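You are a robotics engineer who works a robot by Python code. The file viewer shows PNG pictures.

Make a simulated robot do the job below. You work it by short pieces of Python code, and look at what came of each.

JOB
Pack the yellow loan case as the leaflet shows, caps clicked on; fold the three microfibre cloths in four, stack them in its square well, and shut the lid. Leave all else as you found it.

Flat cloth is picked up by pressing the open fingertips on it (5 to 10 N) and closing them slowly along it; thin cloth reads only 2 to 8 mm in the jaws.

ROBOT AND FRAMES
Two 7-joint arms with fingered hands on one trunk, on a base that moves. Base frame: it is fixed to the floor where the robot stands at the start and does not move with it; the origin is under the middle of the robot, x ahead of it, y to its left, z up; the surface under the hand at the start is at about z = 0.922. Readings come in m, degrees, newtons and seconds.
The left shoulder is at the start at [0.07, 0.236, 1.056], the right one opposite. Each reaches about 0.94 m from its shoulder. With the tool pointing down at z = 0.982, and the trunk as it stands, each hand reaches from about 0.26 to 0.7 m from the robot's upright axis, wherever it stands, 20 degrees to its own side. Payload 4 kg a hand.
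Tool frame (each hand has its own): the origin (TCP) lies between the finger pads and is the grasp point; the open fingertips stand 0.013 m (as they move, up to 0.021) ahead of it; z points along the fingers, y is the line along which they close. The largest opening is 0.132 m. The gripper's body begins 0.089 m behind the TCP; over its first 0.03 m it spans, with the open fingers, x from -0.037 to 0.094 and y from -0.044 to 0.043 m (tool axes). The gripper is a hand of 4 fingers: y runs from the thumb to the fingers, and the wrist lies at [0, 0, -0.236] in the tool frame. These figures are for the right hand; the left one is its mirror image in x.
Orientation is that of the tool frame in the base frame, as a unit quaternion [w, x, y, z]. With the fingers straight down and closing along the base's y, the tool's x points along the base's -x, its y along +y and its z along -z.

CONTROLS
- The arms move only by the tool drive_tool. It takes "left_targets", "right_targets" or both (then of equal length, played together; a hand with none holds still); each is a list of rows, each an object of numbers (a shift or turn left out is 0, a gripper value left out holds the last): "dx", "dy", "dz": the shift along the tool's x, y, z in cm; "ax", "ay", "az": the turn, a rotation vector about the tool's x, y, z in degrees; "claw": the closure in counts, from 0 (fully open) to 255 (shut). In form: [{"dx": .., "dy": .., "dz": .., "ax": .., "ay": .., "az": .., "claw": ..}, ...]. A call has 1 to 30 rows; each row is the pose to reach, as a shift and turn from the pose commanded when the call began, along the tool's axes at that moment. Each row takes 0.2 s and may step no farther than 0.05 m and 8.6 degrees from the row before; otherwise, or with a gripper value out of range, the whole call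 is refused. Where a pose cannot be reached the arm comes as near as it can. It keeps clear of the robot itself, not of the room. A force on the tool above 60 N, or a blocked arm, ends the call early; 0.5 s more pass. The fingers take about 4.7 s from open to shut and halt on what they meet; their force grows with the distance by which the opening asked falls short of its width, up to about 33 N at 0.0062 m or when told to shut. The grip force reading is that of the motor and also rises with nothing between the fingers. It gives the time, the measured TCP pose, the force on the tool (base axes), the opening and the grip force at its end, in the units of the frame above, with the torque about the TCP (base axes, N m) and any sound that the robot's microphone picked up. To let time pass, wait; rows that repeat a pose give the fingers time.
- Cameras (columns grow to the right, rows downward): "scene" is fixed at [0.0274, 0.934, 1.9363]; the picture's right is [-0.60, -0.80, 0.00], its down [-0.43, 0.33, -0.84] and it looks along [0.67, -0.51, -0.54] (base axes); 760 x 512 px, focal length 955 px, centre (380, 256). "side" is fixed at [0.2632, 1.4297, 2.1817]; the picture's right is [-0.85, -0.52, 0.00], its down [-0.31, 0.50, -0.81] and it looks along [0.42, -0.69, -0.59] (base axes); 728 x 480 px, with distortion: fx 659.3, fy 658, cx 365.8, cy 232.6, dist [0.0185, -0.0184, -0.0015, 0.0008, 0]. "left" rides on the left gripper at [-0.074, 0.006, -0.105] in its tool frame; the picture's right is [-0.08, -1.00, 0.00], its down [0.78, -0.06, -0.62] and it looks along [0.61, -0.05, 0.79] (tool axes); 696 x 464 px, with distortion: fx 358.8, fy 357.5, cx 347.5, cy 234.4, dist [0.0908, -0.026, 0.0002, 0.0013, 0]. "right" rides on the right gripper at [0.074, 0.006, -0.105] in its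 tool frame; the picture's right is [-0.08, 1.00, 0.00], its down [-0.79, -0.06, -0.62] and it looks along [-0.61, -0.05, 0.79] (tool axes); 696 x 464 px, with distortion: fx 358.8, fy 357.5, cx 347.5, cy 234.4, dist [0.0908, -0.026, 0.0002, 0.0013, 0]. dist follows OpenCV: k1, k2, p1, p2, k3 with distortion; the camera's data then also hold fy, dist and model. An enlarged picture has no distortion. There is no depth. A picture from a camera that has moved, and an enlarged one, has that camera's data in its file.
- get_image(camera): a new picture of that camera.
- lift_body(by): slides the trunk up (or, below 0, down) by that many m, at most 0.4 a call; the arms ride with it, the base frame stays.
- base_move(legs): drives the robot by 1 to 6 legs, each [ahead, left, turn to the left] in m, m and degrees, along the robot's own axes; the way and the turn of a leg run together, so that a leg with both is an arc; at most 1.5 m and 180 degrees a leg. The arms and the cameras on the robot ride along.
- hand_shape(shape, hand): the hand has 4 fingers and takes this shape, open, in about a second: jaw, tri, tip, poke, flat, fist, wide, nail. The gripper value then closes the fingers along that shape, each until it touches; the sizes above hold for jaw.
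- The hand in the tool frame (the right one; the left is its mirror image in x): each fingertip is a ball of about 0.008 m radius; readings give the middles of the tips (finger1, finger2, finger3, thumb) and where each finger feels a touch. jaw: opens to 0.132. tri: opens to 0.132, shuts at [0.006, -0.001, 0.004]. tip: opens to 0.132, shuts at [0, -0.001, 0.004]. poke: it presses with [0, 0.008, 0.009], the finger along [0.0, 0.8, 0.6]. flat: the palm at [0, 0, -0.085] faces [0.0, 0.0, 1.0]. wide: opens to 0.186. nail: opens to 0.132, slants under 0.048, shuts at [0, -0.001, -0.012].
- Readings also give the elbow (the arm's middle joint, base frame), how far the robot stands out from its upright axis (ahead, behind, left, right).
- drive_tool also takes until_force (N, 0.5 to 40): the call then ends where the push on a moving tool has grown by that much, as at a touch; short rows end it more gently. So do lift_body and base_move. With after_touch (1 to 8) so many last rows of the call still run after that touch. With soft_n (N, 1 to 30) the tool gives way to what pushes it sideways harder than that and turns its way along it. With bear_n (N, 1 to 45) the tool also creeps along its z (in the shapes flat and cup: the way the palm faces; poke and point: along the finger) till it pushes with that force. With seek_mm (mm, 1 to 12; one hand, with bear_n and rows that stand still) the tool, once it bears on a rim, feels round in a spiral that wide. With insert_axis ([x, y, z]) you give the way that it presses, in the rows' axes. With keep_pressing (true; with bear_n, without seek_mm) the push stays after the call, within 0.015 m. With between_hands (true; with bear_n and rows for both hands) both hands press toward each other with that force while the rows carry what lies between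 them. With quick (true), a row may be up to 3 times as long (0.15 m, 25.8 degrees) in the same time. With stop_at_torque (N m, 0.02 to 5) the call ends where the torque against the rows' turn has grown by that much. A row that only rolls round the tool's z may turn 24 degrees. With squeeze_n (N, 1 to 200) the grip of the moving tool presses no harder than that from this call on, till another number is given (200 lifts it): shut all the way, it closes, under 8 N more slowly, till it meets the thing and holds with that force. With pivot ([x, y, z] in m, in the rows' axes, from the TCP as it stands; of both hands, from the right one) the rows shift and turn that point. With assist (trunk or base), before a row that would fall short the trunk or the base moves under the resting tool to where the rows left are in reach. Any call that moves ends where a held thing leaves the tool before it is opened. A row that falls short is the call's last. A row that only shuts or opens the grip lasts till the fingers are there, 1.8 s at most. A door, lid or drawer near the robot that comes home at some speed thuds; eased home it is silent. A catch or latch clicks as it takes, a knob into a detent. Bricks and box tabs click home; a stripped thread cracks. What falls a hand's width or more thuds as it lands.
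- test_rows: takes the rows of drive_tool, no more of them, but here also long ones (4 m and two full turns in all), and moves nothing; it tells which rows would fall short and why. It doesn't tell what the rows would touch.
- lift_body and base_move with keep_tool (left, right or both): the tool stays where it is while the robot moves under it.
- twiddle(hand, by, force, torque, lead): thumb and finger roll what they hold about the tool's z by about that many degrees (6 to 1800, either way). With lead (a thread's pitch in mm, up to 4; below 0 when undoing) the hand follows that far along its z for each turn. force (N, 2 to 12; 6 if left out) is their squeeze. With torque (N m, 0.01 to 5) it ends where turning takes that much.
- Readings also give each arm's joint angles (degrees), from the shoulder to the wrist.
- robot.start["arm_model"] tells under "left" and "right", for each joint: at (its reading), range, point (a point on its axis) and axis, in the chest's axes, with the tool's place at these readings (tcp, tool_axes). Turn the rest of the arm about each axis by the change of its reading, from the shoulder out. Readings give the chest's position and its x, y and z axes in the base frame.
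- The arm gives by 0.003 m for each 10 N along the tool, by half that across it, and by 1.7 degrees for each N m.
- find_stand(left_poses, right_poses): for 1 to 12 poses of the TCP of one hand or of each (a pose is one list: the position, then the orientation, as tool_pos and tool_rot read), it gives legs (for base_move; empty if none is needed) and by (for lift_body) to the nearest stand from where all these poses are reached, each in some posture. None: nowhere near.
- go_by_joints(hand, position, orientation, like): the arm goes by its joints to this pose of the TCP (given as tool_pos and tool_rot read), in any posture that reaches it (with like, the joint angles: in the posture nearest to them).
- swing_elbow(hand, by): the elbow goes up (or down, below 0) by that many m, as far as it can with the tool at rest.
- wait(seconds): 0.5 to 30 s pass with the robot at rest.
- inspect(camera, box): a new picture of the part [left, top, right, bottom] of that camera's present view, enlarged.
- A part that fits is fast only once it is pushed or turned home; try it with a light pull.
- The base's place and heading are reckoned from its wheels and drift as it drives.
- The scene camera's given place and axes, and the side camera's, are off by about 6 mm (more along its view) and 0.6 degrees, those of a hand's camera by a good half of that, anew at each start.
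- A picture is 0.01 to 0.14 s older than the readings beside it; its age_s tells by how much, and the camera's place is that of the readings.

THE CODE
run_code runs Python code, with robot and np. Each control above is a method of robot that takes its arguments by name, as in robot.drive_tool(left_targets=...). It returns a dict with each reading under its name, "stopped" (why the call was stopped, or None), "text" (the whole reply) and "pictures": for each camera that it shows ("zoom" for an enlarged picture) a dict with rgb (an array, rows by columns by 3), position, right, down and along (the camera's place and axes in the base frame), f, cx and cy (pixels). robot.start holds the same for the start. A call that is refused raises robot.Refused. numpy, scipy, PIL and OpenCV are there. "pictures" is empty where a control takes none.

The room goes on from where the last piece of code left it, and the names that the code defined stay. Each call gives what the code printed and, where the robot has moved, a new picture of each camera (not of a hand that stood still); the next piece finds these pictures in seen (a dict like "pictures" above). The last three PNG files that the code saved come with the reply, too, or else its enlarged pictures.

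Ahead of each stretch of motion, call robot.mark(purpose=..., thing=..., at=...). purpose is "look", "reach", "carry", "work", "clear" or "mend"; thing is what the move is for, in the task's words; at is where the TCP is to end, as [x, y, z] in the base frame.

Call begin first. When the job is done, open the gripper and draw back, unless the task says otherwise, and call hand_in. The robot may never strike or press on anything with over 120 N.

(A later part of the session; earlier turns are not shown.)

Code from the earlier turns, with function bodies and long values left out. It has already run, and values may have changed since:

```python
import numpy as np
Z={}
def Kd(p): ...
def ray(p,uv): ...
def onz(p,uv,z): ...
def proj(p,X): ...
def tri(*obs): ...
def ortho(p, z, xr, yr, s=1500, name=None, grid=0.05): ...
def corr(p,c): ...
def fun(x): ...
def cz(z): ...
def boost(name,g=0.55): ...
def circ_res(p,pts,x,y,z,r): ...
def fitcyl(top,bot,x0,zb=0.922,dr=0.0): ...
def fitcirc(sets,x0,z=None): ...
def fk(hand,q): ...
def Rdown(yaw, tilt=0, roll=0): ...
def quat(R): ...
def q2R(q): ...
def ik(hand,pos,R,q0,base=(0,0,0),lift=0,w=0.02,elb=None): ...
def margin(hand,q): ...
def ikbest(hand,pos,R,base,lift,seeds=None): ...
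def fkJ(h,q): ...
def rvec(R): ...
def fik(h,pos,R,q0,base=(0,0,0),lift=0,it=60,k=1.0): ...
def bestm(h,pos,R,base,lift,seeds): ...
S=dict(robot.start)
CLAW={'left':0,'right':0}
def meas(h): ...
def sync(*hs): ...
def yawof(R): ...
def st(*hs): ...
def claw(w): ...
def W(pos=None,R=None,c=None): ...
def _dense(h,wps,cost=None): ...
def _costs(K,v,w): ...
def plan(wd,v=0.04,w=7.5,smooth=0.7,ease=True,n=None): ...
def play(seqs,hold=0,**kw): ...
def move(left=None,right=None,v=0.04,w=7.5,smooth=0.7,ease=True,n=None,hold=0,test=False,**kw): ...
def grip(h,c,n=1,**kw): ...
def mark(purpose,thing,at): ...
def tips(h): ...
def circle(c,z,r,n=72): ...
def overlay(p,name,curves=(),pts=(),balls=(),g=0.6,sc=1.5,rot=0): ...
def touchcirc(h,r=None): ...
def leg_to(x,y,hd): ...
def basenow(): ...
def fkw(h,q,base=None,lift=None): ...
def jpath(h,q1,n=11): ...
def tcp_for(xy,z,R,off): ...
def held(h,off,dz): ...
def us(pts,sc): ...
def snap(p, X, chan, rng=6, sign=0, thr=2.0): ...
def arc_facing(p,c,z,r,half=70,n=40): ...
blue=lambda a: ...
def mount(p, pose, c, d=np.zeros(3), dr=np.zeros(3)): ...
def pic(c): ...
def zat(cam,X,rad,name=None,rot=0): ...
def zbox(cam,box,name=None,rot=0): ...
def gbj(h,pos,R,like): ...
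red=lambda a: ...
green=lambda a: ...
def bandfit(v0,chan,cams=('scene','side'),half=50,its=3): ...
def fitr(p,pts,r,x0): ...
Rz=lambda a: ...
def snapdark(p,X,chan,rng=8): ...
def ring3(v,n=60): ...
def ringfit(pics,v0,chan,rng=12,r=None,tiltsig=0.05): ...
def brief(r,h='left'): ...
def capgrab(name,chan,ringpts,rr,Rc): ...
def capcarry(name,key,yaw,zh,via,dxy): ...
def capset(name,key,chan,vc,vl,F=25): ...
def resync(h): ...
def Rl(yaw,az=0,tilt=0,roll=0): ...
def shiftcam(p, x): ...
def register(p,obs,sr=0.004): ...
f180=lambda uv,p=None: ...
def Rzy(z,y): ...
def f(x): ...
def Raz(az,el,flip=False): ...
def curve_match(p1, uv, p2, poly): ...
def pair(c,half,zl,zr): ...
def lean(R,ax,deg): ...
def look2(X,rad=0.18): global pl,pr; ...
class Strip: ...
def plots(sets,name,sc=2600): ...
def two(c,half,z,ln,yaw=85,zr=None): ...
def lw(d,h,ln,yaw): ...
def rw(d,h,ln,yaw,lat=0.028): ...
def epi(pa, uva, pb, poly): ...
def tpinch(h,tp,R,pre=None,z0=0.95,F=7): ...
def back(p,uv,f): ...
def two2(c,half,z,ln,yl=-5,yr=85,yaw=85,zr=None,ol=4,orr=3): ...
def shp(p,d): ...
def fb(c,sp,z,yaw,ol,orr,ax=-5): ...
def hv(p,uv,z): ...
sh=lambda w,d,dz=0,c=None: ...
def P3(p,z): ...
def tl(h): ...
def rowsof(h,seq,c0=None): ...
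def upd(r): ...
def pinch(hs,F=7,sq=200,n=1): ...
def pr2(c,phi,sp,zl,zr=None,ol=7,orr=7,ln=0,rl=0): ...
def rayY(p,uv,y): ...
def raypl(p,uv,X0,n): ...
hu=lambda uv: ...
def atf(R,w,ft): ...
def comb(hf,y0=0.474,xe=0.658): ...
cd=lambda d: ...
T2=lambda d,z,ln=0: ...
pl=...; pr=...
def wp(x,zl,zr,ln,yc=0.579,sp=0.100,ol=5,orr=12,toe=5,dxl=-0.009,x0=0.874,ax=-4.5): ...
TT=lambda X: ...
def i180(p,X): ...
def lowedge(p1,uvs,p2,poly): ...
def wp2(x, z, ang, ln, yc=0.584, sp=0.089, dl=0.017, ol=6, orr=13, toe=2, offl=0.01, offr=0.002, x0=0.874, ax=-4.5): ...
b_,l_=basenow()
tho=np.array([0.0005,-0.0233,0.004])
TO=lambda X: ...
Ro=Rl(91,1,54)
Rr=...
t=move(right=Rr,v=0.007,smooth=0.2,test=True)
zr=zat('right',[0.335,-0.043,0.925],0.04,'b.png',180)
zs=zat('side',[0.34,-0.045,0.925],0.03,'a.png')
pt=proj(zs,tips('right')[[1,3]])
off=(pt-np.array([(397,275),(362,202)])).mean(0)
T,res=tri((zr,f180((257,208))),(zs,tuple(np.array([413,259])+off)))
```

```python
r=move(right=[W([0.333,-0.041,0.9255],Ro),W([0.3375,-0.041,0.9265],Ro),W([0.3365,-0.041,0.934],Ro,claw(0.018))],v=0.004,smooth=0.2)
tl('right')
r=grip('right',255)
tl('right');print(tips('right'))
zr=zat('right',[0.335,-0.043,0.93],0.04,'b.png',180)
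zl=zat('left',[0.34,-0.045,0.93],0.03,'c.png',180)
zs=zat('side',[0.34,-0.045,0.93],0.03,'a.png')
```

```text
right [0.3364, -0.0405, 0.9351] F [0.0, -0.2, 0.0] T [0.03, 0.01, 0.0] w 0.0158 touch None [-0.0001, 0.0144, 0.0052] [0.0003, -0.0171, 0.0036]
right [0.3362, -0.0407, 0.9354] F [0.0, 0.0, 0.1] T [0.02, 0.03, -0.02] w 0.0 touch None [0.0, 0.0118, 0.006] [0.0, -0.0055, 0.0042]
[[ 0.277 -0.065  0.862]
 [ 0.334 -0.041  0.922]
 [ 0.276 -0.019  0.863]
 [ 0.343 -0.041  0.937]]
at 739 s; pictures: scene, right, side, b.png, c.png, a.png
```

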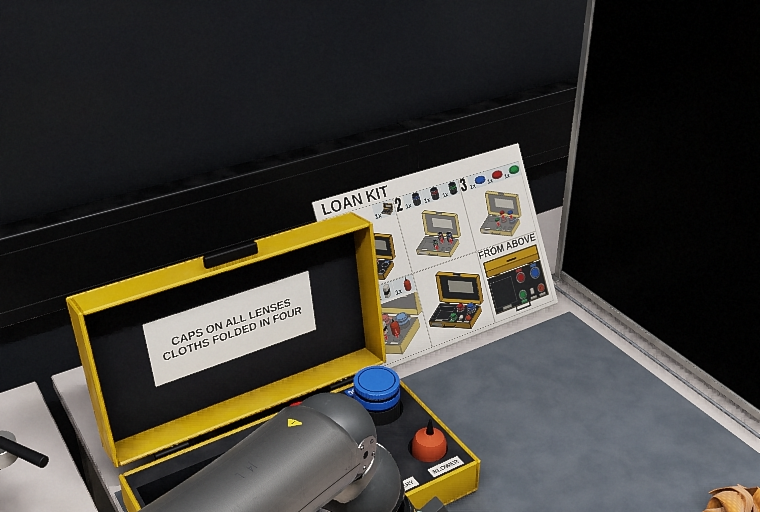

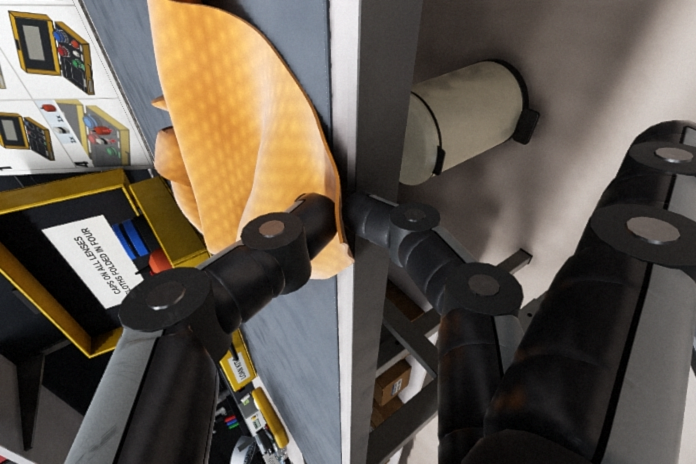

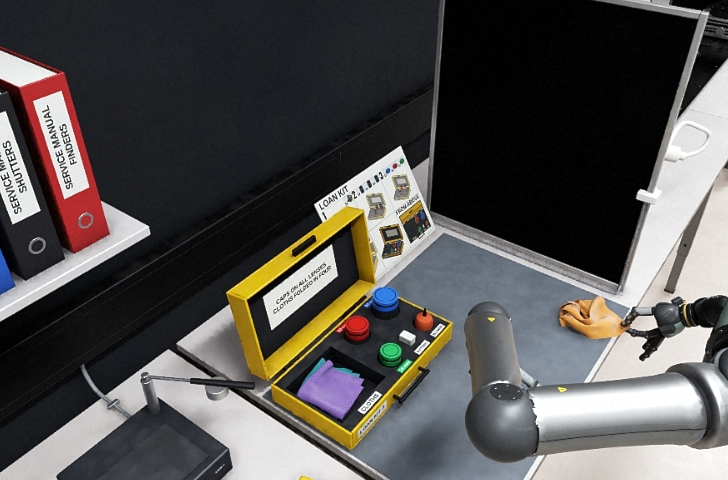

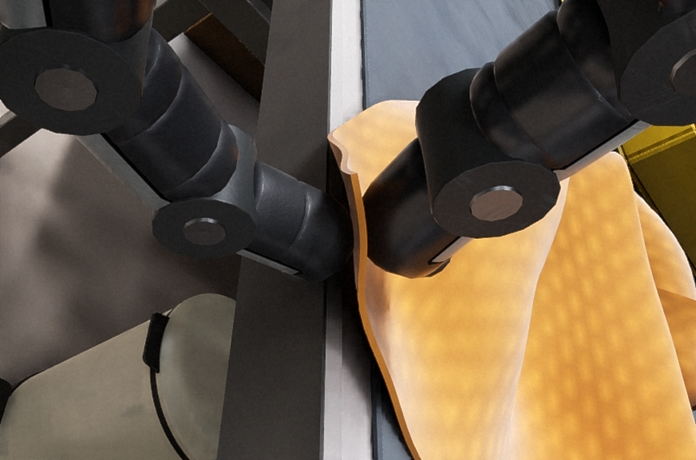

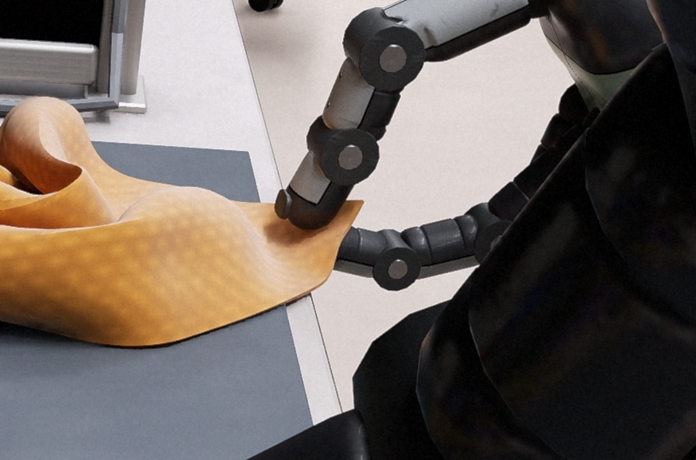

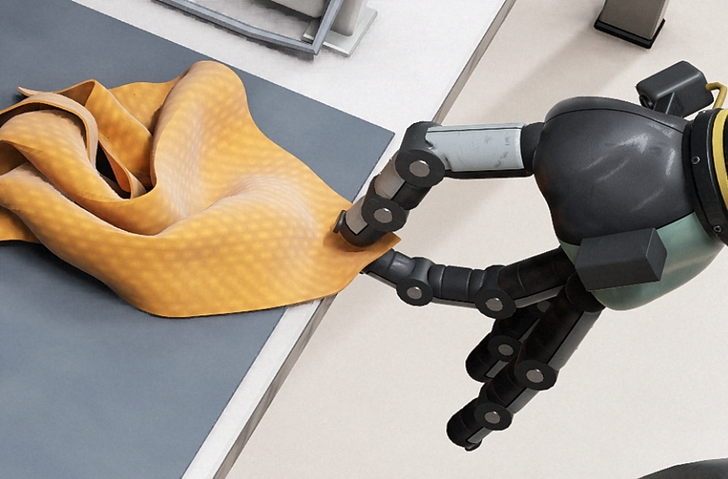

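```python
mark('carry','orange microfibre cloth',[0.50,0.42,1.28])
Rr=[W([0.345,-0.032,1.01],Rl(90,0,36)),W([0.405,0.05,1.10],Rl(88,0,16)),W([0.475,0.20,1.20],Rl(86,0,5)),W([0.50,0.35,1.27],Rl(85,0,0)),W([0.50,0.42,1.28],Rl(85,80,0))]
L=[W([0.51,0.51,1.11],Rl(86,-95,28)),W([0.51,0.53,1.105],Rl(86,-94,36)),W([0.505,0.555,1.10],Rl(86,-94,48)),W([0.50,0.575,1.085],Rl(86,-94,60)),W([0.50,0.58,1.08],Rl(86,-94,66),claw(0.03))]
q0=S['right_joint angles']
for w in Rr:
    m=bestm('right',w[0],w[1],b_,l_,[q0]);print(round(m[0],1),m[1].round(),'elbow',m[2][3].round(3),'wrist',m[2][5].round(3));q0=m[1]
t=move(left=L,right=Rr,v=0.022,test=True)
if 'every row' in t['text']:
    r=move(left=L,right=Rr,v=0.022)
    upd(robot.wait(seconds=2.0))
    look2([0.50,0.42,1.13],0.19)
    tl('left');tl('right')
```

```text
13.9 [  46.  100. -108.  130.    8.  -26. -102.] elbow [ 0.019 -0.168  1.476] wrist [ 0.206 -0.032  1.201]
8.2 [ 75.  79. -87. 136. -73. -23. -41.] elbow [ 0.143 -0.168  1.438] wrist [0.34  0.05  1.327]
19.0 [ 123.   36. -122.  124.  -65.   11.   -8.] elbow [ 0.32  -0.035  1.612] wrist [0.454 0.2   1.435]
24.6 [ 130.   10. -118.  107.  -59.   32.    4.] elbow [0.352 0.11  1.676] wrist [0.5   0.35  1.506]
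23.2 [ 131.    0. -116.   99.  -57.   37.    9.] elbow [0.355 0.173 1.681] wrist [0.5   0.42  1.516]
31 rows: every row is in reach
left fingertips at the last pose, as now bent (base frame): [[0.404, 0.605, 1.066], [0.478, 0.577, 1.081], [0.4, 0.59, 1.109], [0.526, 0.575, 1.082]]
right fingertips at the last pose, as now bent (base frame): [[0.404, 0.405, 1.286], [0.487, 0.421, 1.275], [0.408, 0.451, 1.286], [0.504, 0.42, 1.277]]
left [0.5015, 0.5812, 1.0831] F [0.1, 0.0, 1.0] T [0.16, -0.02, -0.01] w 0.0285 touch None [0.0001, 0.0234, 0.0058] [-0.0002, -0.0255, 0.004]
right [0.4997, 0.4212, 1.2807] F [0.0, 0.5, -0.7] T [-0.1, 0.01, 0.02] w 0.0 touch None [-0.0002, 0.0123, 0.0075] [-0.0004, -0.0039, 0.0033]
at 750 s; pictures: scene, right, left, side, s2.png, l.png, r.png
```

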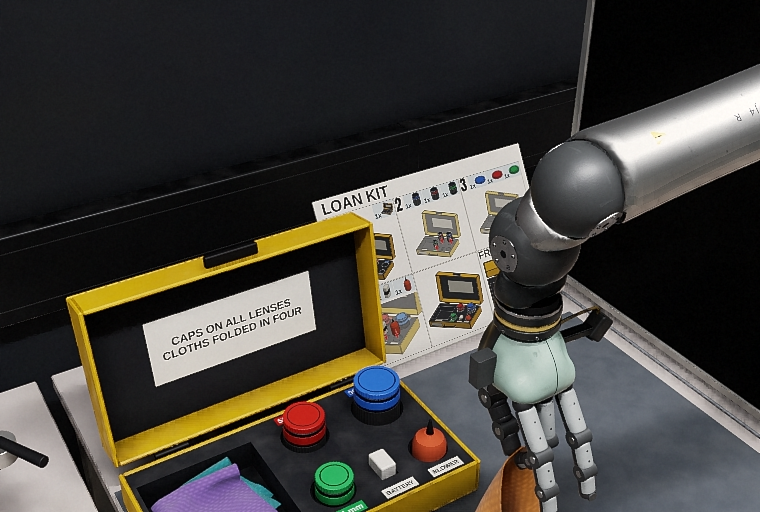

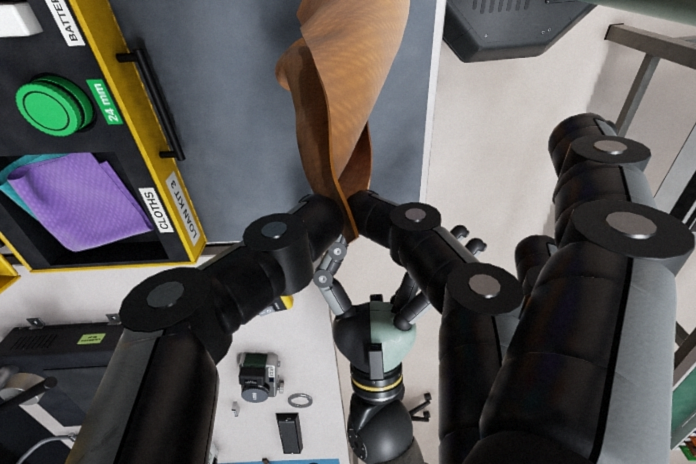

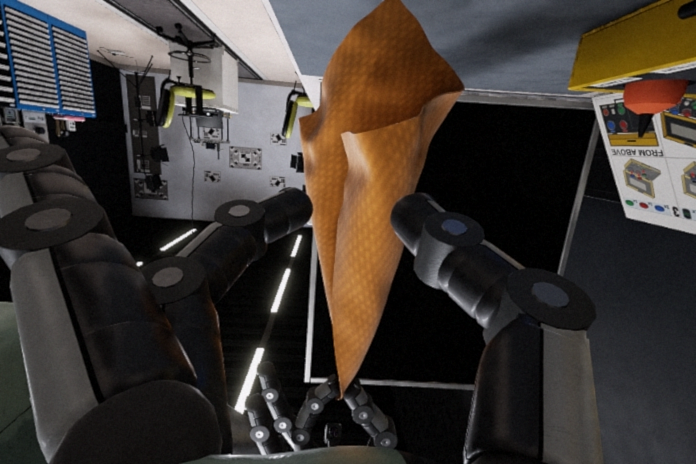

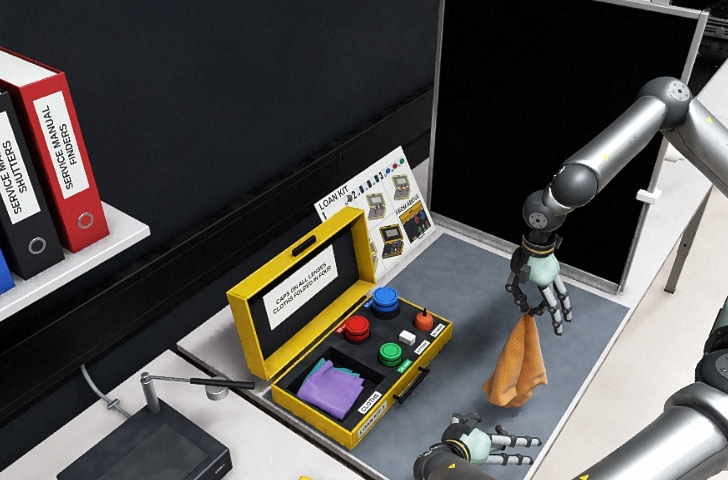

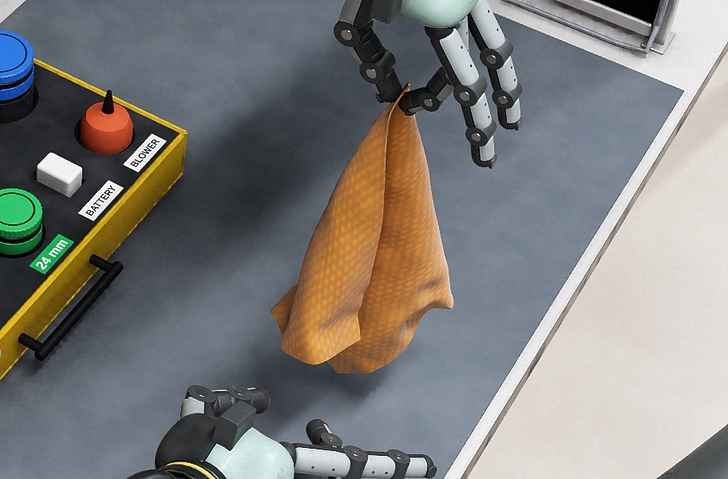

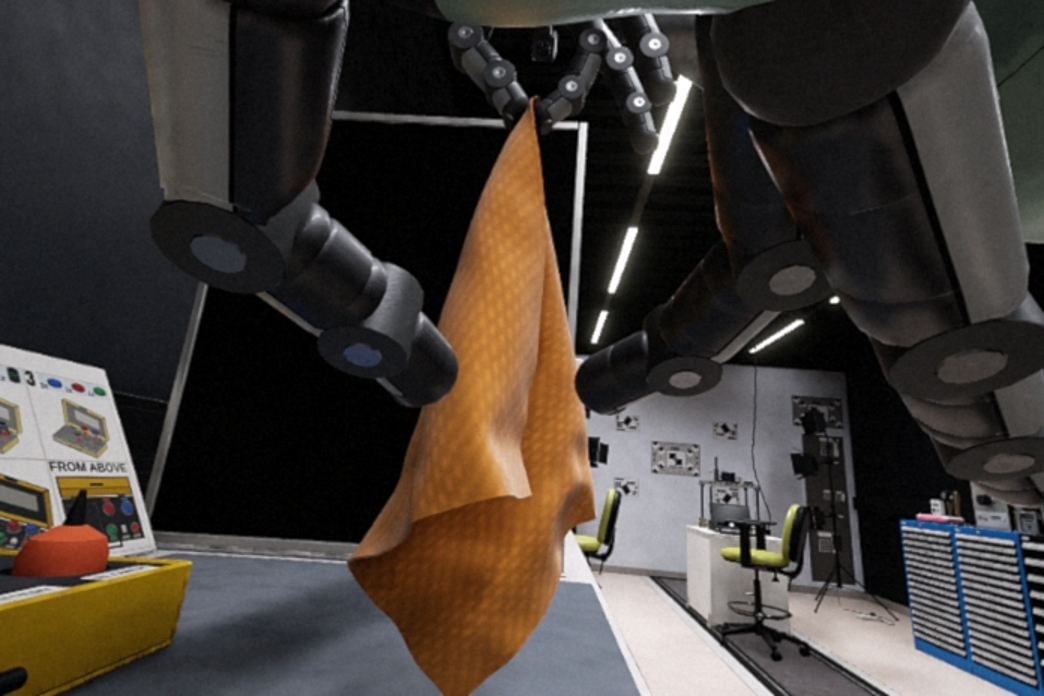

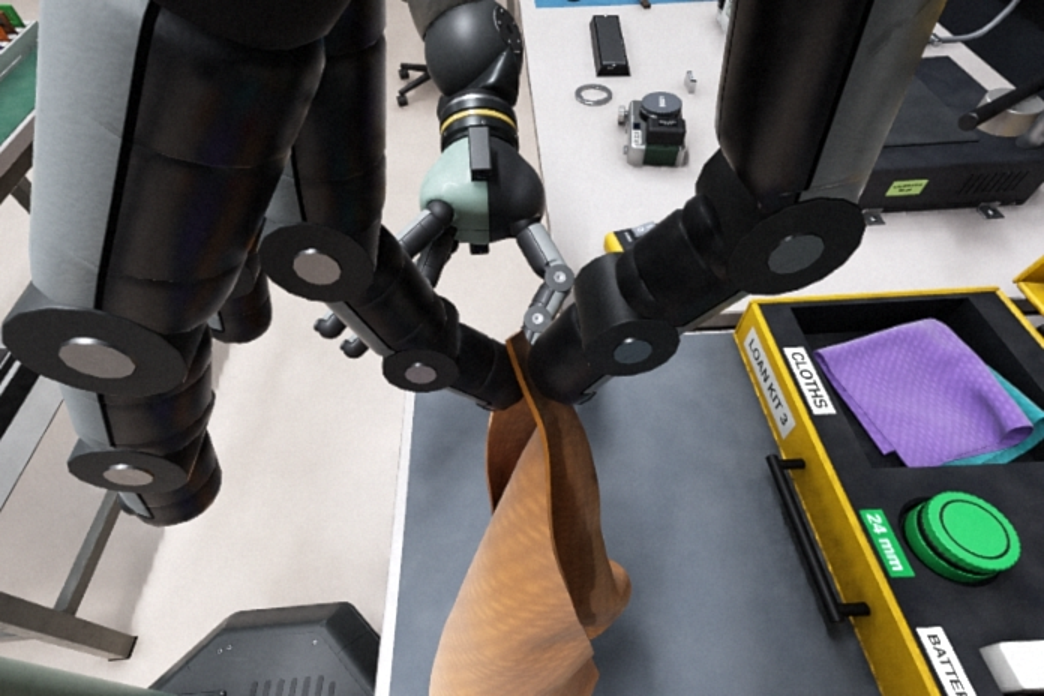

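```python
B,res=tri((pl,hu((531,496))),(Z['s2'],(360,340)));print('B',B,res)
zl=zat('left',B+[0.015,0,0.01],0.05,'a.png',180)
zs=zat('side',B+[0.0,0.03,0.01],0.07,'b.png')
print(proj(zs,tips('left')[[1,3]]).round())
```

```text
B [0.485 0.44  1.046] [0.001 0.001]
[[276. 413.]
 [145. 347.]]
at 753 s; pictures: a.png, b.png
```

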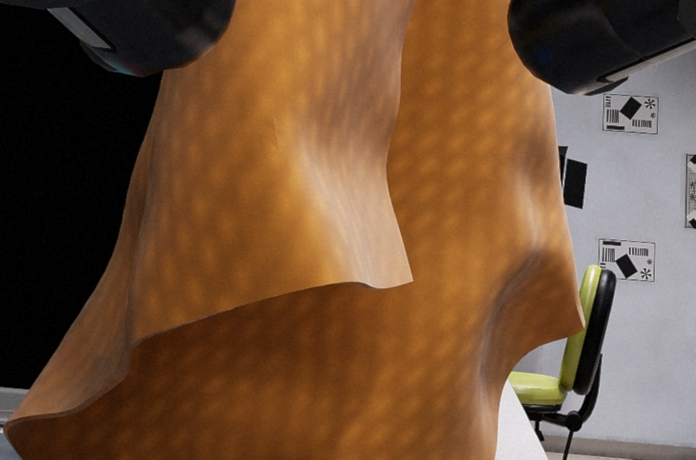

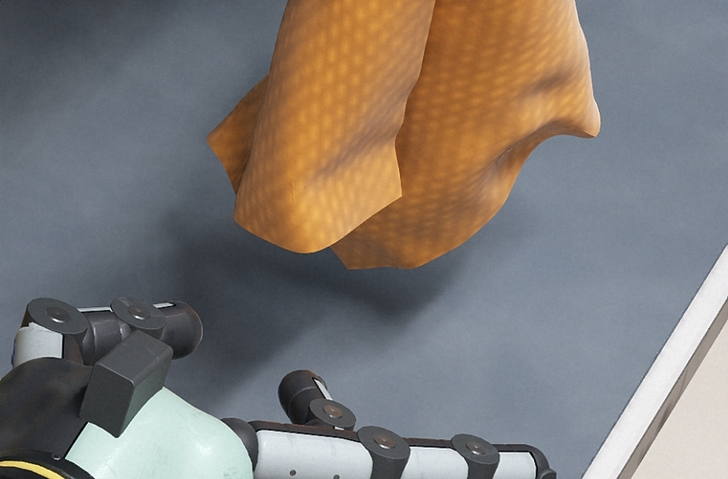

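```python
off=np.array([-28,20])
print('B',tri((zl,f180((412,282))),(zs,tuple(np.array([402,197])+off))))
poly=np.array([(402,197),(350,232),(325,248),(305,253),(280,247),(260,236),(234,217)])+off
lowedge(zl,[f180(q) for q in [(395,286),(375,288),(355,282),(310,287),(250,300),(190,322),(140,345)]],zs,poly)
print('far tip',tri((zl,f180((3,425))),(zs,tuple(np.array([207,138])+off))))
print('right tip',tri((zl,f180((585,328))),(zs,tuple(np.array([599,134])+off))))
print('edge up')
poly=np.array([(402,197),(395,150),(405,100),(420,70),(436,0)])+off
lowedge(zl,[f180(q) for q in [(400,235),(387,170),(398,100),(402,40)]],zs,poly)
print('inner sheet lower edge')
poly=np.array([(599,134),(560,134),(535,150),(515,185),(490,222),(450,250),(415,268),(347,268)])+off
lowedge(zl,[f180(q) for q in [(550,341),(520,358),(502,385),(497,440)]],zs,poly)
zr=zat('right',[0.5,0.42,1.08],0.09,'a.png',180)
```

```text
B (array([0.487, 0.452, 1.047]), array([0., 0.]))
[300 173] [0.491 0.459 1.046] [0. 0.]
[320 171] [0.495 0.469 1.046] [0. 0.]
[340 177] [0.499 0.481 1.047] [0. 0.]
[385 172] [0.506 0.492 1.046] [0. 0.]
[445 159] [0.516 0.493 1.043] [0. 0.]
[505 137] [0.526 0.489 1.039] [0. 0.]
[555 114] [0.535 0.483 1.034] [0. 0.]
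far tip (array([0.567, 0.434, 1.012]), array([0.001, 0.001]))
right tip (array([0.437, 0.377, 1.037]), array([0., 0.]))
edge up
[295 224] [0.49  0.451 1.056] [0. 0.]
[308 289] [0.493 0.45  1.068] [0. 0.]
[297 359] [0.492 0.454 1.082] [0. 0.]
[293 419] [0.493 0.453 1.095] [0. 0.]
inner sheet lower edge
[145 118] [0.446 0.378 1.033] [0. 0.]
[175 101] [0.456 0.397 1.03 ] [0. 0.]
[193  74] [0.468 0.454 1.029] [0. 0.]
[198  19] [0.46  0.391 1.01 ] [0. 0.]
at 755 s; pictures: a.png
```

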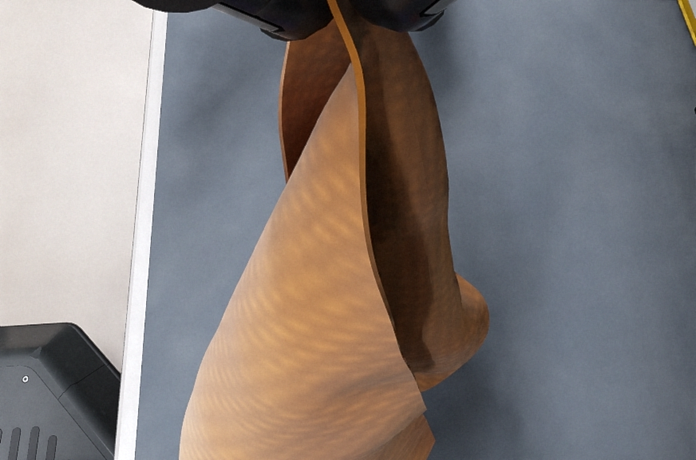

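```python
mark('reach','second corner of the orange cloth',[0.545,0.41,1.06])
r=upd(robot.hand_shape(shape='jaw',hand='left'));CLAW['left']=0;print(r['stopped']);sync('left')
Rr=[W([0.49,0.42,1.28],Rl(31,80,0)),W([0.48,0.42,1.28],Rl(-23,80,0))]
L=[W([0.508,0.565,1.082],Rl(90,-90,68),claw(0.07)),W([0.517,0.545,1.09],Rl(94,-86,72),claw(0.028))]
t=move(left=L,right=Rr,v=0.02,w=6.0,test=True)
if 'every row' in t['text']:
    r=move(left=L,right=Rr,v=0.02,w=6.0)
    upd(robot.wait(seconds=2.0))
    look2([0.50,0.46,1.10],0.14)
    tl('left');tl('right');print(S['left_fingertips'])
```

```text
None
20 rows: every row is in reach
left fingertips at the last pose, as now bent (base frame): [[0.444, 0.54, 1.066], [0.445, 0.534, 1.088], [0.443, 0.527, 1.11], [0.588, 0.545, 1.089]]
right fingertips at the last pose, as now bent (base frame): [[0.488, 0.501, 1.277], [0.484, 0.431, 1.275], [0.531, 0.483, 1.277], [0.478, 0.417, 1.278]]
left [0.5166, 0.545, 1.0904] F [-0.5, 0.4, 1.5] T [0.24, -0.02, 0.08] w 0.0272 touch None [0.0003, 0.0222, 0.0053] [0.0003, -0.0229, 0.0042]
right [0.4797, 0.4212, 1.2807] F [0.1, 0.5, -0.5] T [-0.07, 0.02, 0.01] w 0.0 touch None [-0.0005, 0.0133, 0.0071] [0.0004, -0.0035, 0.0016]
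[[-0.0228, 0.0214, 0.0052], [0.0003, 0.0222, 0.0053], [0.0231, 0.022, 0.005], [0.0003, -0.0229, 0.0042]]
at 763 s; pictures: scene, right, left, side, s2.png, l.png, r.png
```

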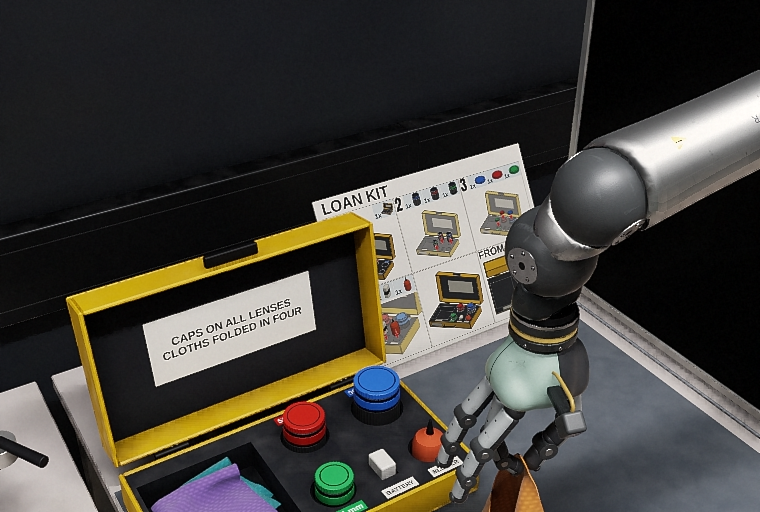

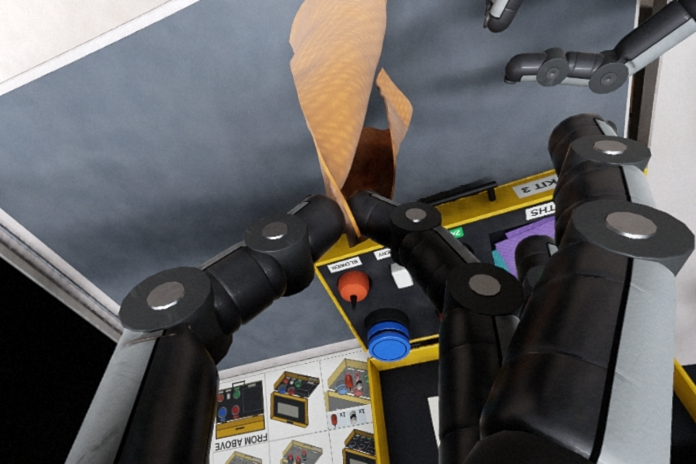

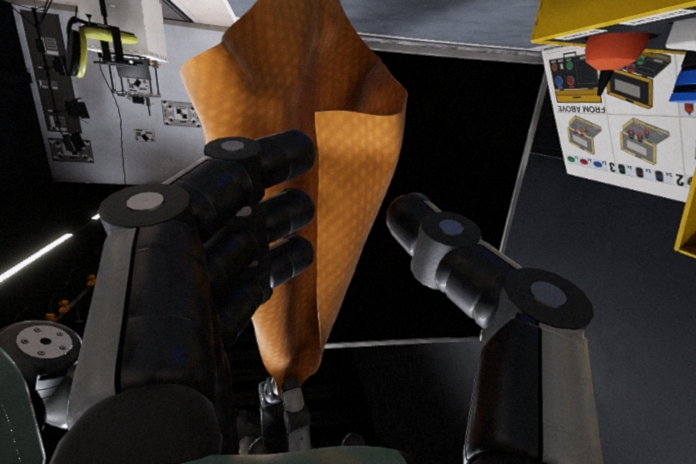

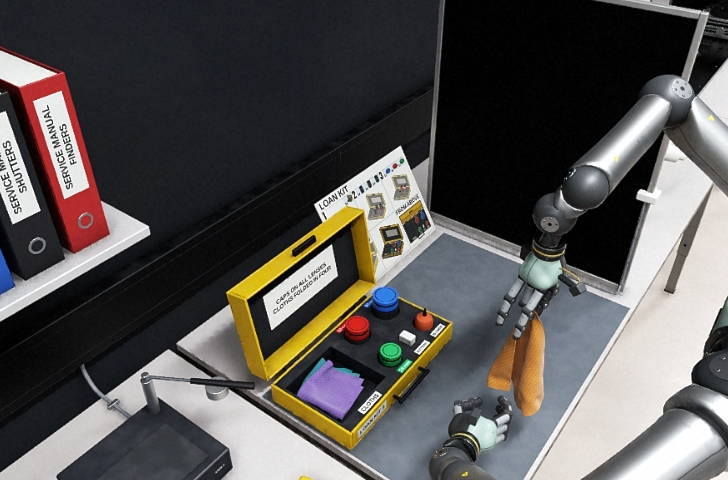

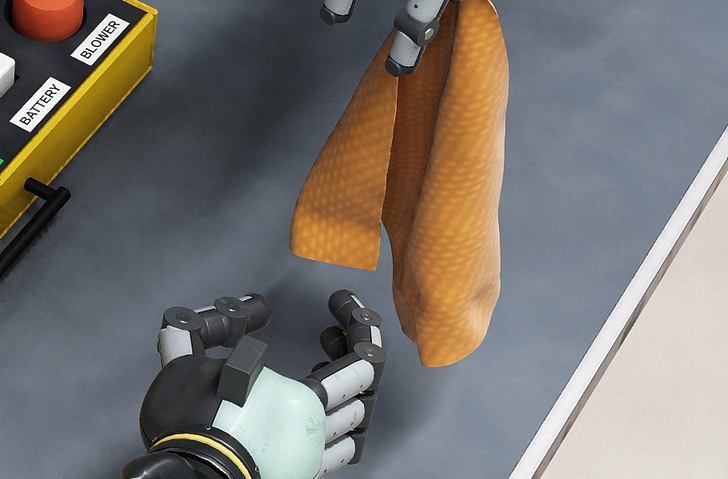

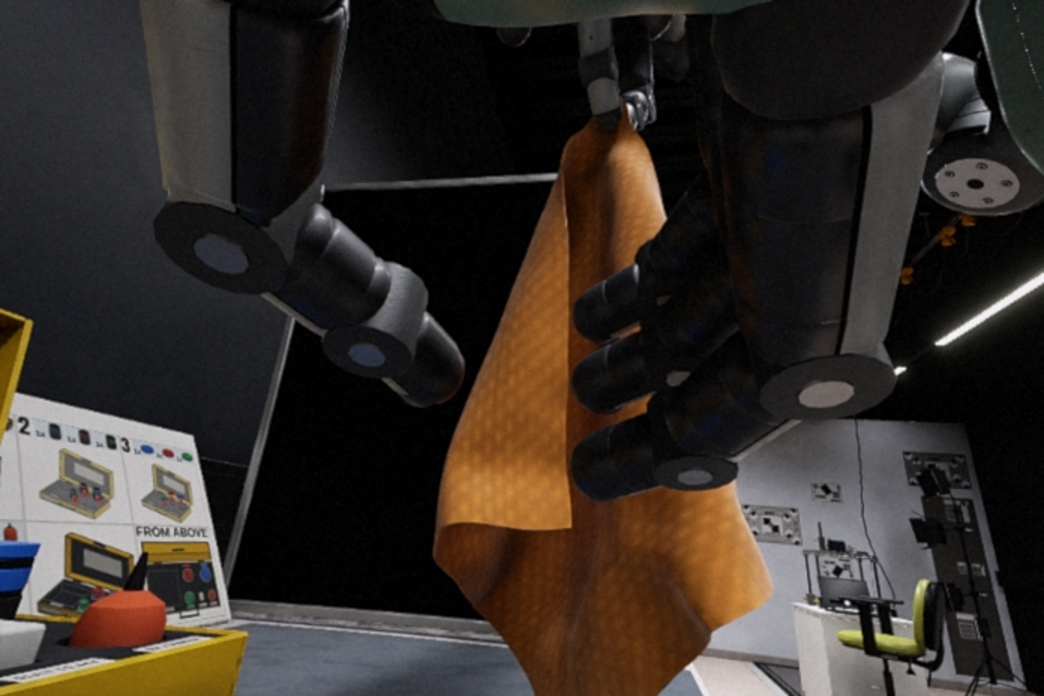

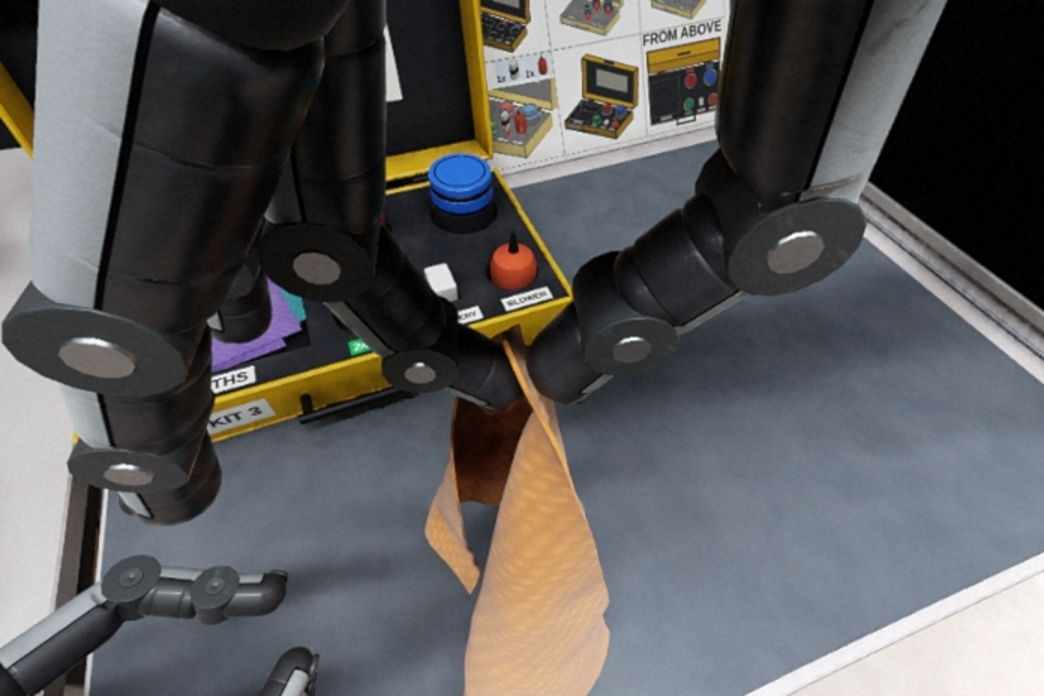

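```python
s2=Z['s2']
pt=proj(s2,tips('left')[[2,3]]);print(pt.round());off=(pt-np.array([(343,305),(255,310)])).mean(0);print(off)
print('B l+r',tri((pl,hu((571,528))),(pr,hu((470,593)))),'B l+s',tri((pl,hu((571,528))),(s2,tuple(np.array([375,269])+off))))
poly=np.array([(375,269),(340,264),(310,258),(291,248)])+off
lowedge(pl,[hu(q) for q in [(550,529),(525,528),(500,525),(470,522),(445,525)]],s2,poly)
print('edge up')
poly=np.array([(375,269),(381,240),(383,200),(390,140),(397,80)])+off
lowedge(pl,[hu(q) for q in [(569,490),(567,430),(567,350),(568,280)]],s2,poly)
print('sheet tip',tri((pl,hu((774,590))),(s2,tuple(np.array([460,362])+off))),tri((pl,hu((712,632))),(s2,tuple(np.array([421,365])+off))))
print('left tips in right cam',(np.array([695,463])-proj(pr,tips('left')))*1.5)
for z in (1.03,1.05,1.08): print(z,[onz(pr,hu(q),z)[:2].round(3).tolist() for q in [(470,593),(426,537),(465,690),(480,580),(500,500)]])
```

```text
[[326. 318.]
 [237. 324.]]
[-17.185  13.75 ]
B l+r (array([0.5  , 0.45 , 1.053]), array([0.003, 0.003])) B l+s (array([0.502, 0.45 , 1.053]), array([0., 0.]))
[328. 110.] [0.511 0.453 1.053] [0. 0.]
[345. 111.] [0.52  0.456 1.052] [0. 0.]
[362. 113.] [0.529 0.459 1.053] [0. 0.]
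[382. 115.] [0.54  0.461 1.053] [0. 0.]
[398. 113.] [0.549 0.459 1.051] [0. 0.]
edge up
[316. 136.] [0.504 0.441 1.068] [0. 0.]
[317. 176.] [0.506 0.443 1.092] [0. 0.]
[317. 230.] [0.507 0.445 1.127] [0. 0.]
[316. 276.] [0.508 0.447 1.161] [0. 0.]
sheet tip (array([0.44 , 0.476, 1.04 ]), array([0., 0.])) (array([0.46 , 0.479, 1.027]), array([0., 0.]))
left tips in right cam [[284.416 692.132]
 [285.402 678.073]
 [284.848 660.661]
 [258.228 586.872]]
1.03 [[0.503, 0.449], [0.546, 0.461], [0.46, 0.47], [0.507, 0.441], [0.546, 0.409]]
1.05 [[0.498, 0.45], [0.538, 0.461], [0.458, 0.469], [0.502, 0.442], [0.539, 0.411]]
1.08 [[0.491, 0.451], [0.528, 0.461], [0.454, 0.469], [0.494, 0.443], [0.528, 0.416]]
at 763 s; pictures: none, as the robot has not moved
```

```python
b_,l_=basenow();q0=S['left_joint angles'];print(q0)
for az,tl_ in [(-45,75),(-52,75),(-45,85),(-60,80)]:
    R=Rl(az+180,az,tl_)
    m=bestm('left',[0.515,0.452,1.068],R,b_,l_,[q0]);print(az,tl_,round(m[0],1),m[1].round(),'elbow',m[2][3].round(3),'wrist',m[2][5].round(3))
zl=zat('left',[0.49,0.45,1.06],0.06,'a.png',180)
zr=zat('right',[0.49,0.45,1.06],0.07,'b.png',180)
zs=zat('side',[0.49,0.46,1.07],0.07,'c.png')
```

```text
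[66.9, 71.6, -110.1, 104.1, -1.2, 39.0, -40.7]
-45 75 23.7 [  41.   58. -107.  120.   42.  -14.  -47.] elbow [0.292 0.907 1.298] wrist [0.354 0.613 1.129]
-52 75 25.5 [  45.   61. -107.  119.   34.   -7.  -43.] elbow [0.294 0.916 1.316] wrist [0.374 0.632 1.129]
-45 85 31.0 [  34.   54. -105.  113.   51.   -2.  -49.] elbow [0.282 0.894 1.27 ] wrist [0.349 0.618 1.089]
-60 80 31.7 [  45.   61. -107.  112.   31.    7.  -41.] elbow [0.296 0.916 1.318] wrist [0.399 0.654 1.109]
at 765 s; pictures: a.png, b.png, c.png
```

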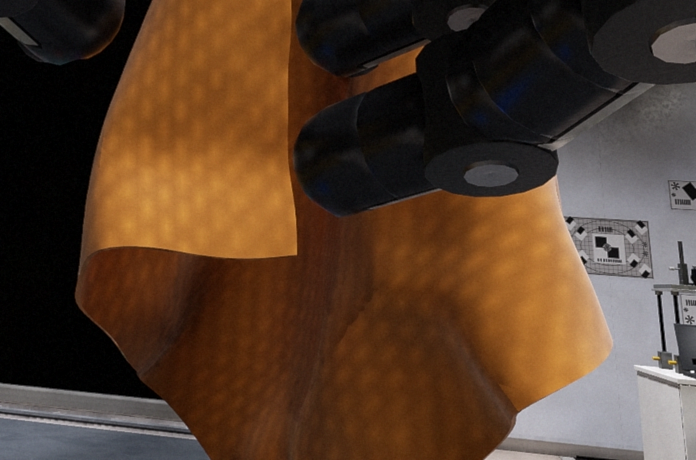

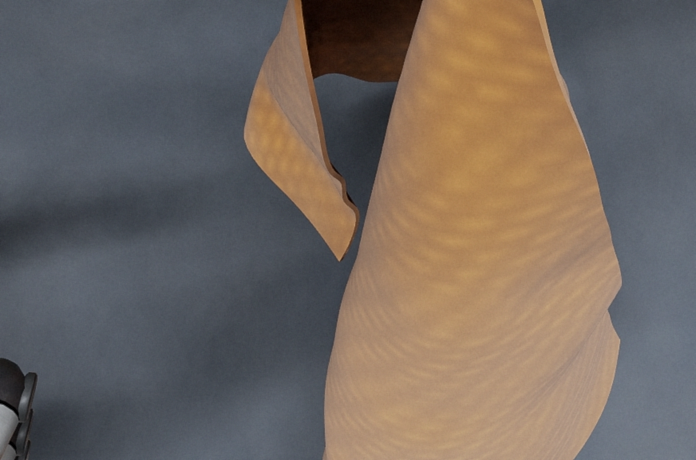

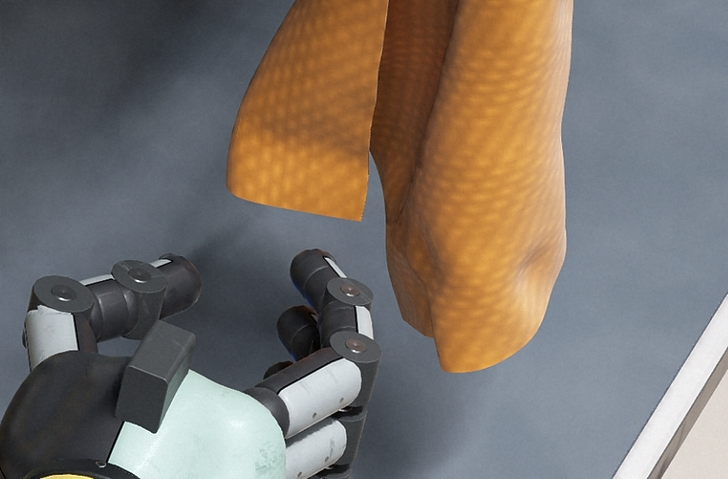

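```python
pt=proj(zs,tips('left')[[2,3]]);off=(pt-np.array([(313,270),(178,278)])).mean(0);print(off)
print('B',tri((zl,f180((297,255))),(zs,tuple(np.array([361,220])+off))),tri((zl,f180((297,255))),(zr,f180((340,262)))))
for q in [(456,10),(440,90),(425,150),(412,200),(405,240),(430,300),(440,370)]:
    print(q,[rayY(zs,tuple(np.array(q)+off),y).round(3).tolist() for y in (0.445,0.455,0.465,0.475)])
for q in [(421,0),(395,100),(372,200),(345,290),(326,390),(324,450)]:
    print(q,[onz(zr,f180(q),z).round(3).tolist() for z in (1.05,1.10,1.15,1.2)])
```

```text
[-28.173  24.773]
B (array([0.502, 0.454, 1.054]), array([0., 0.])) (array([0.5  , 0.45 , 1.053]), array([0.003, 0.003]))
(456, 10) [[0.485, 0.445, 1.165], [0.483, 0.455, 1.175], [0.481, 0.465, 1.186], [0.479, 0.475, 1.196]]
(440, 90) [[0.485, 0.445, 1.124], [0.483, 0.455, 1.135], [0.481, 0.465, 1.146], [0.479, 0.475, 1.157]]
(425, 150) [[0.486, 0.445, 1.092], [0.484, 0.455, 1.103], [0.482, 0.465, 1.115], [0.48, 0.475, 1.126]]
(412, 200) [[0.487, 0.445, 1.065], [0.485, 0.455, 1.076], [0.483, 0.465, 1.088], [0.481, 0.475, 1.099]]
(405, 240) [[0.487, 0.445, 1.043], [0.485, 0.455, 1.055], [0.483, 0.465, 1.066], [0.48, 0.475, 1.078]]
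(430, 300) [[0.474, 0.445, 1.018], [0.472, 0.455, 1.03], [0.47, 0.465, 1.042], [0.467, 0.475, 1.053]]
(440, 370) [[0.465, 0.445, 0.984], [0.463, 0.455, 0.996], [0.461, 0.465, 1.008], [0.459, 0.475, 1.02]]
(421, 0) [[0.558, 0.395, 1.05], [0.537, 0.405, 1.1], [0.515, 0.414, 1.15], [0.494, 0.424, 1.2]]
(395, 100) [[0.532, 0.416, 1.05], [0.515, 0.423, 1.1], [0.497, 0.429, 1.15], [0.48, 0.436, 1.2]]
(372, 200) [[0.509, 0.435, 1.05], [0.495, 0.438, 1.1], [0.481, 0.442, 1.15], [0.467, 0.446, 1.2]]
(345, 290) [[0.49, 0.451, 1.05], [0.479, 0.453, 1.1], [0.468, 0.454, 1.15], [0.457, 0.455, 1.2]]
(326, 390) [[0.471, 0.465, 1.05], [0.462, 0.465, 1.1], [0.454, 0.464, 1.15], [0.446, 0.463, 1.2]]
(324, 450) [[0.458, 0.471, 1.05], [0.452, 0.469, 1.1], [0.446, 0.468, 1.15], [0.44, 0.466, 1.2]]
at 765 s; pictures: none, as the robot has not moved
```

```python
def FT(xy,D,az,z=1.069,tilt=78):
    R=Rl(az,az-180,tilt); return W(np.array([xy[0],xy[1],z])-R@np.array([0,D/2,0.005]),R,claw(D-0.017))
L=[FT((0.487,0.50),0.085,95,1.075),FT((0.488,0.468),0.085,96)]
t=move(left=L,v=0.008,test=True)
if 'every row' in t['text']:
    r=move(left=L,v=0.008)
    tl('left');print(tips('left'))
    zl=zat('left',[0.51,0.45,1.065],0.06,'a.png',180)
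    zr=zat('right',[0.51,0.46,1.06],0.07,'b.png',180)
    zs=zat('side',[0.51,0.46,1.07],0.07,'c.png')
```

```text
12 rows: every row is in reach
left fingertips at the last pose, as now bent (base frame): [[0.508, 0.474, 1.047], [0.508, 0.47, 1.069], [0.509, 0.465, 1.092], [0.553, 0.475, 1.07]]
left [0.5299, 0.4774, 1.0702] F [0.1, 0.3, 1.0] T [0.15, 0.01, 0.0] w 0.0673 touch None [-0.0005, 0.0421, 0.0059] [0.0007, -0.043, 0.004]
[[0.488 0.472 1.047]
 [0.489 0.468 1.068]
 [0.49  0.463 1.091]
 [0.573 0.478 1.07 ]]
at 767 s; pictures: scene, left, side, a.png, b.png, c.png
```

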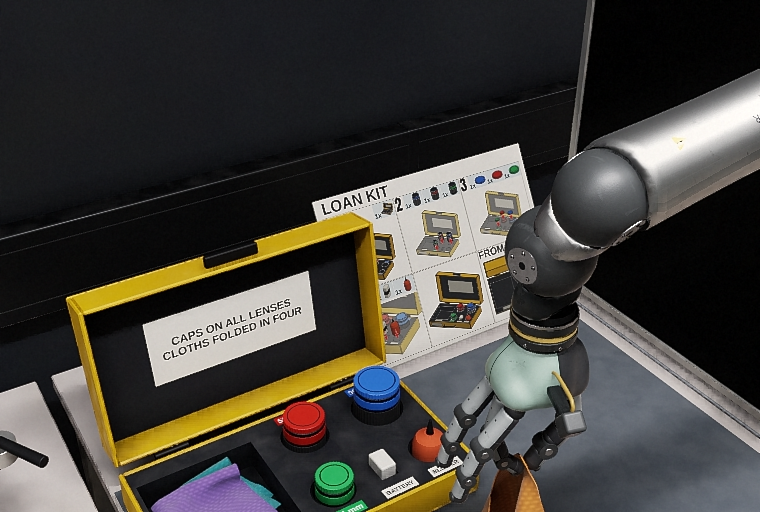

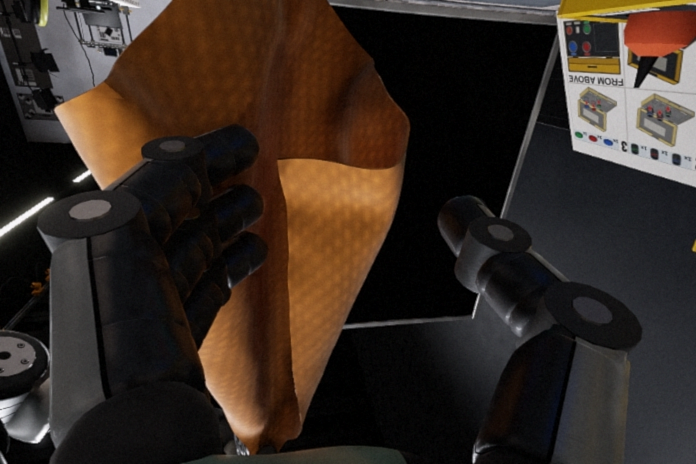

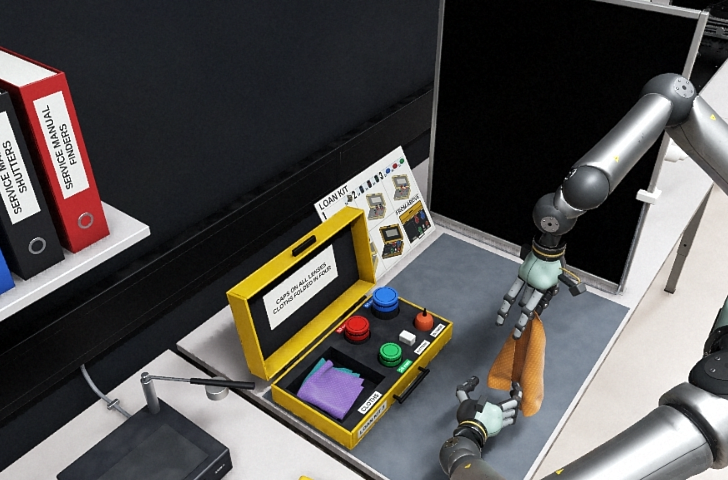

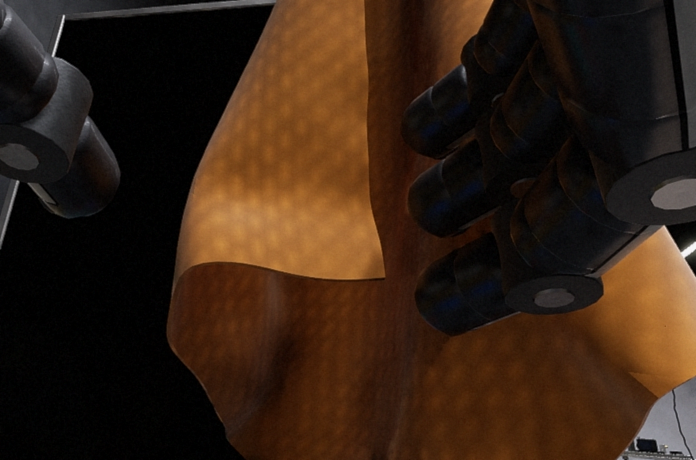

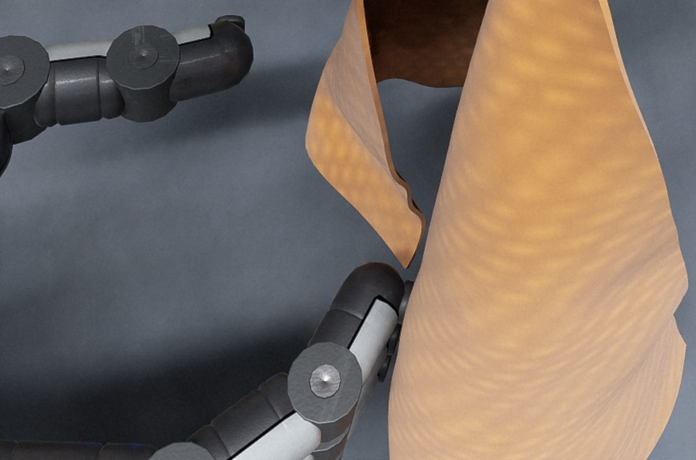

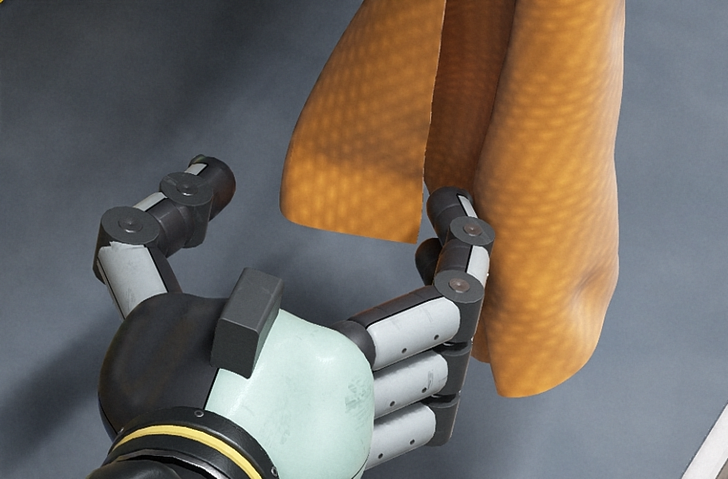

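```python
L=[FT((0.490,0.446),0.085,96),FT((0.496,0.433),0.080,96),FT((0.509,0.430),0.068,99)]
r=move(left=L,v=0.006,smooth=0.3)
tl('left');print(tips('left'))
zl=zat('left',[0.52,0.44,1.065],0.06,'a.png',180)
zr=zat('right',[0.51,0.45,1.06],0.07,'b.png',180)
zs=zat('side',[0.51,0.45,1.07],0.07,'c.png')
```

```text
left [0.5416, 0.4398, 1.0707] F [-0.4, -0.3, 1.2] T [0.21, 0.0, 0.1] w 0.0469 touch None [-0.0006, 0.0325, 0.0047] [0.0002, -0.0299, 0.0032]
[[0.511 0.435 1.047]
 [0.51  0.43  1.069]
 [0.512 0.425 1.092]
 [0.572 0.441 1.07 ]]
at 770 s; pictures: scene, left, side, a.png, b.png, c.png
```

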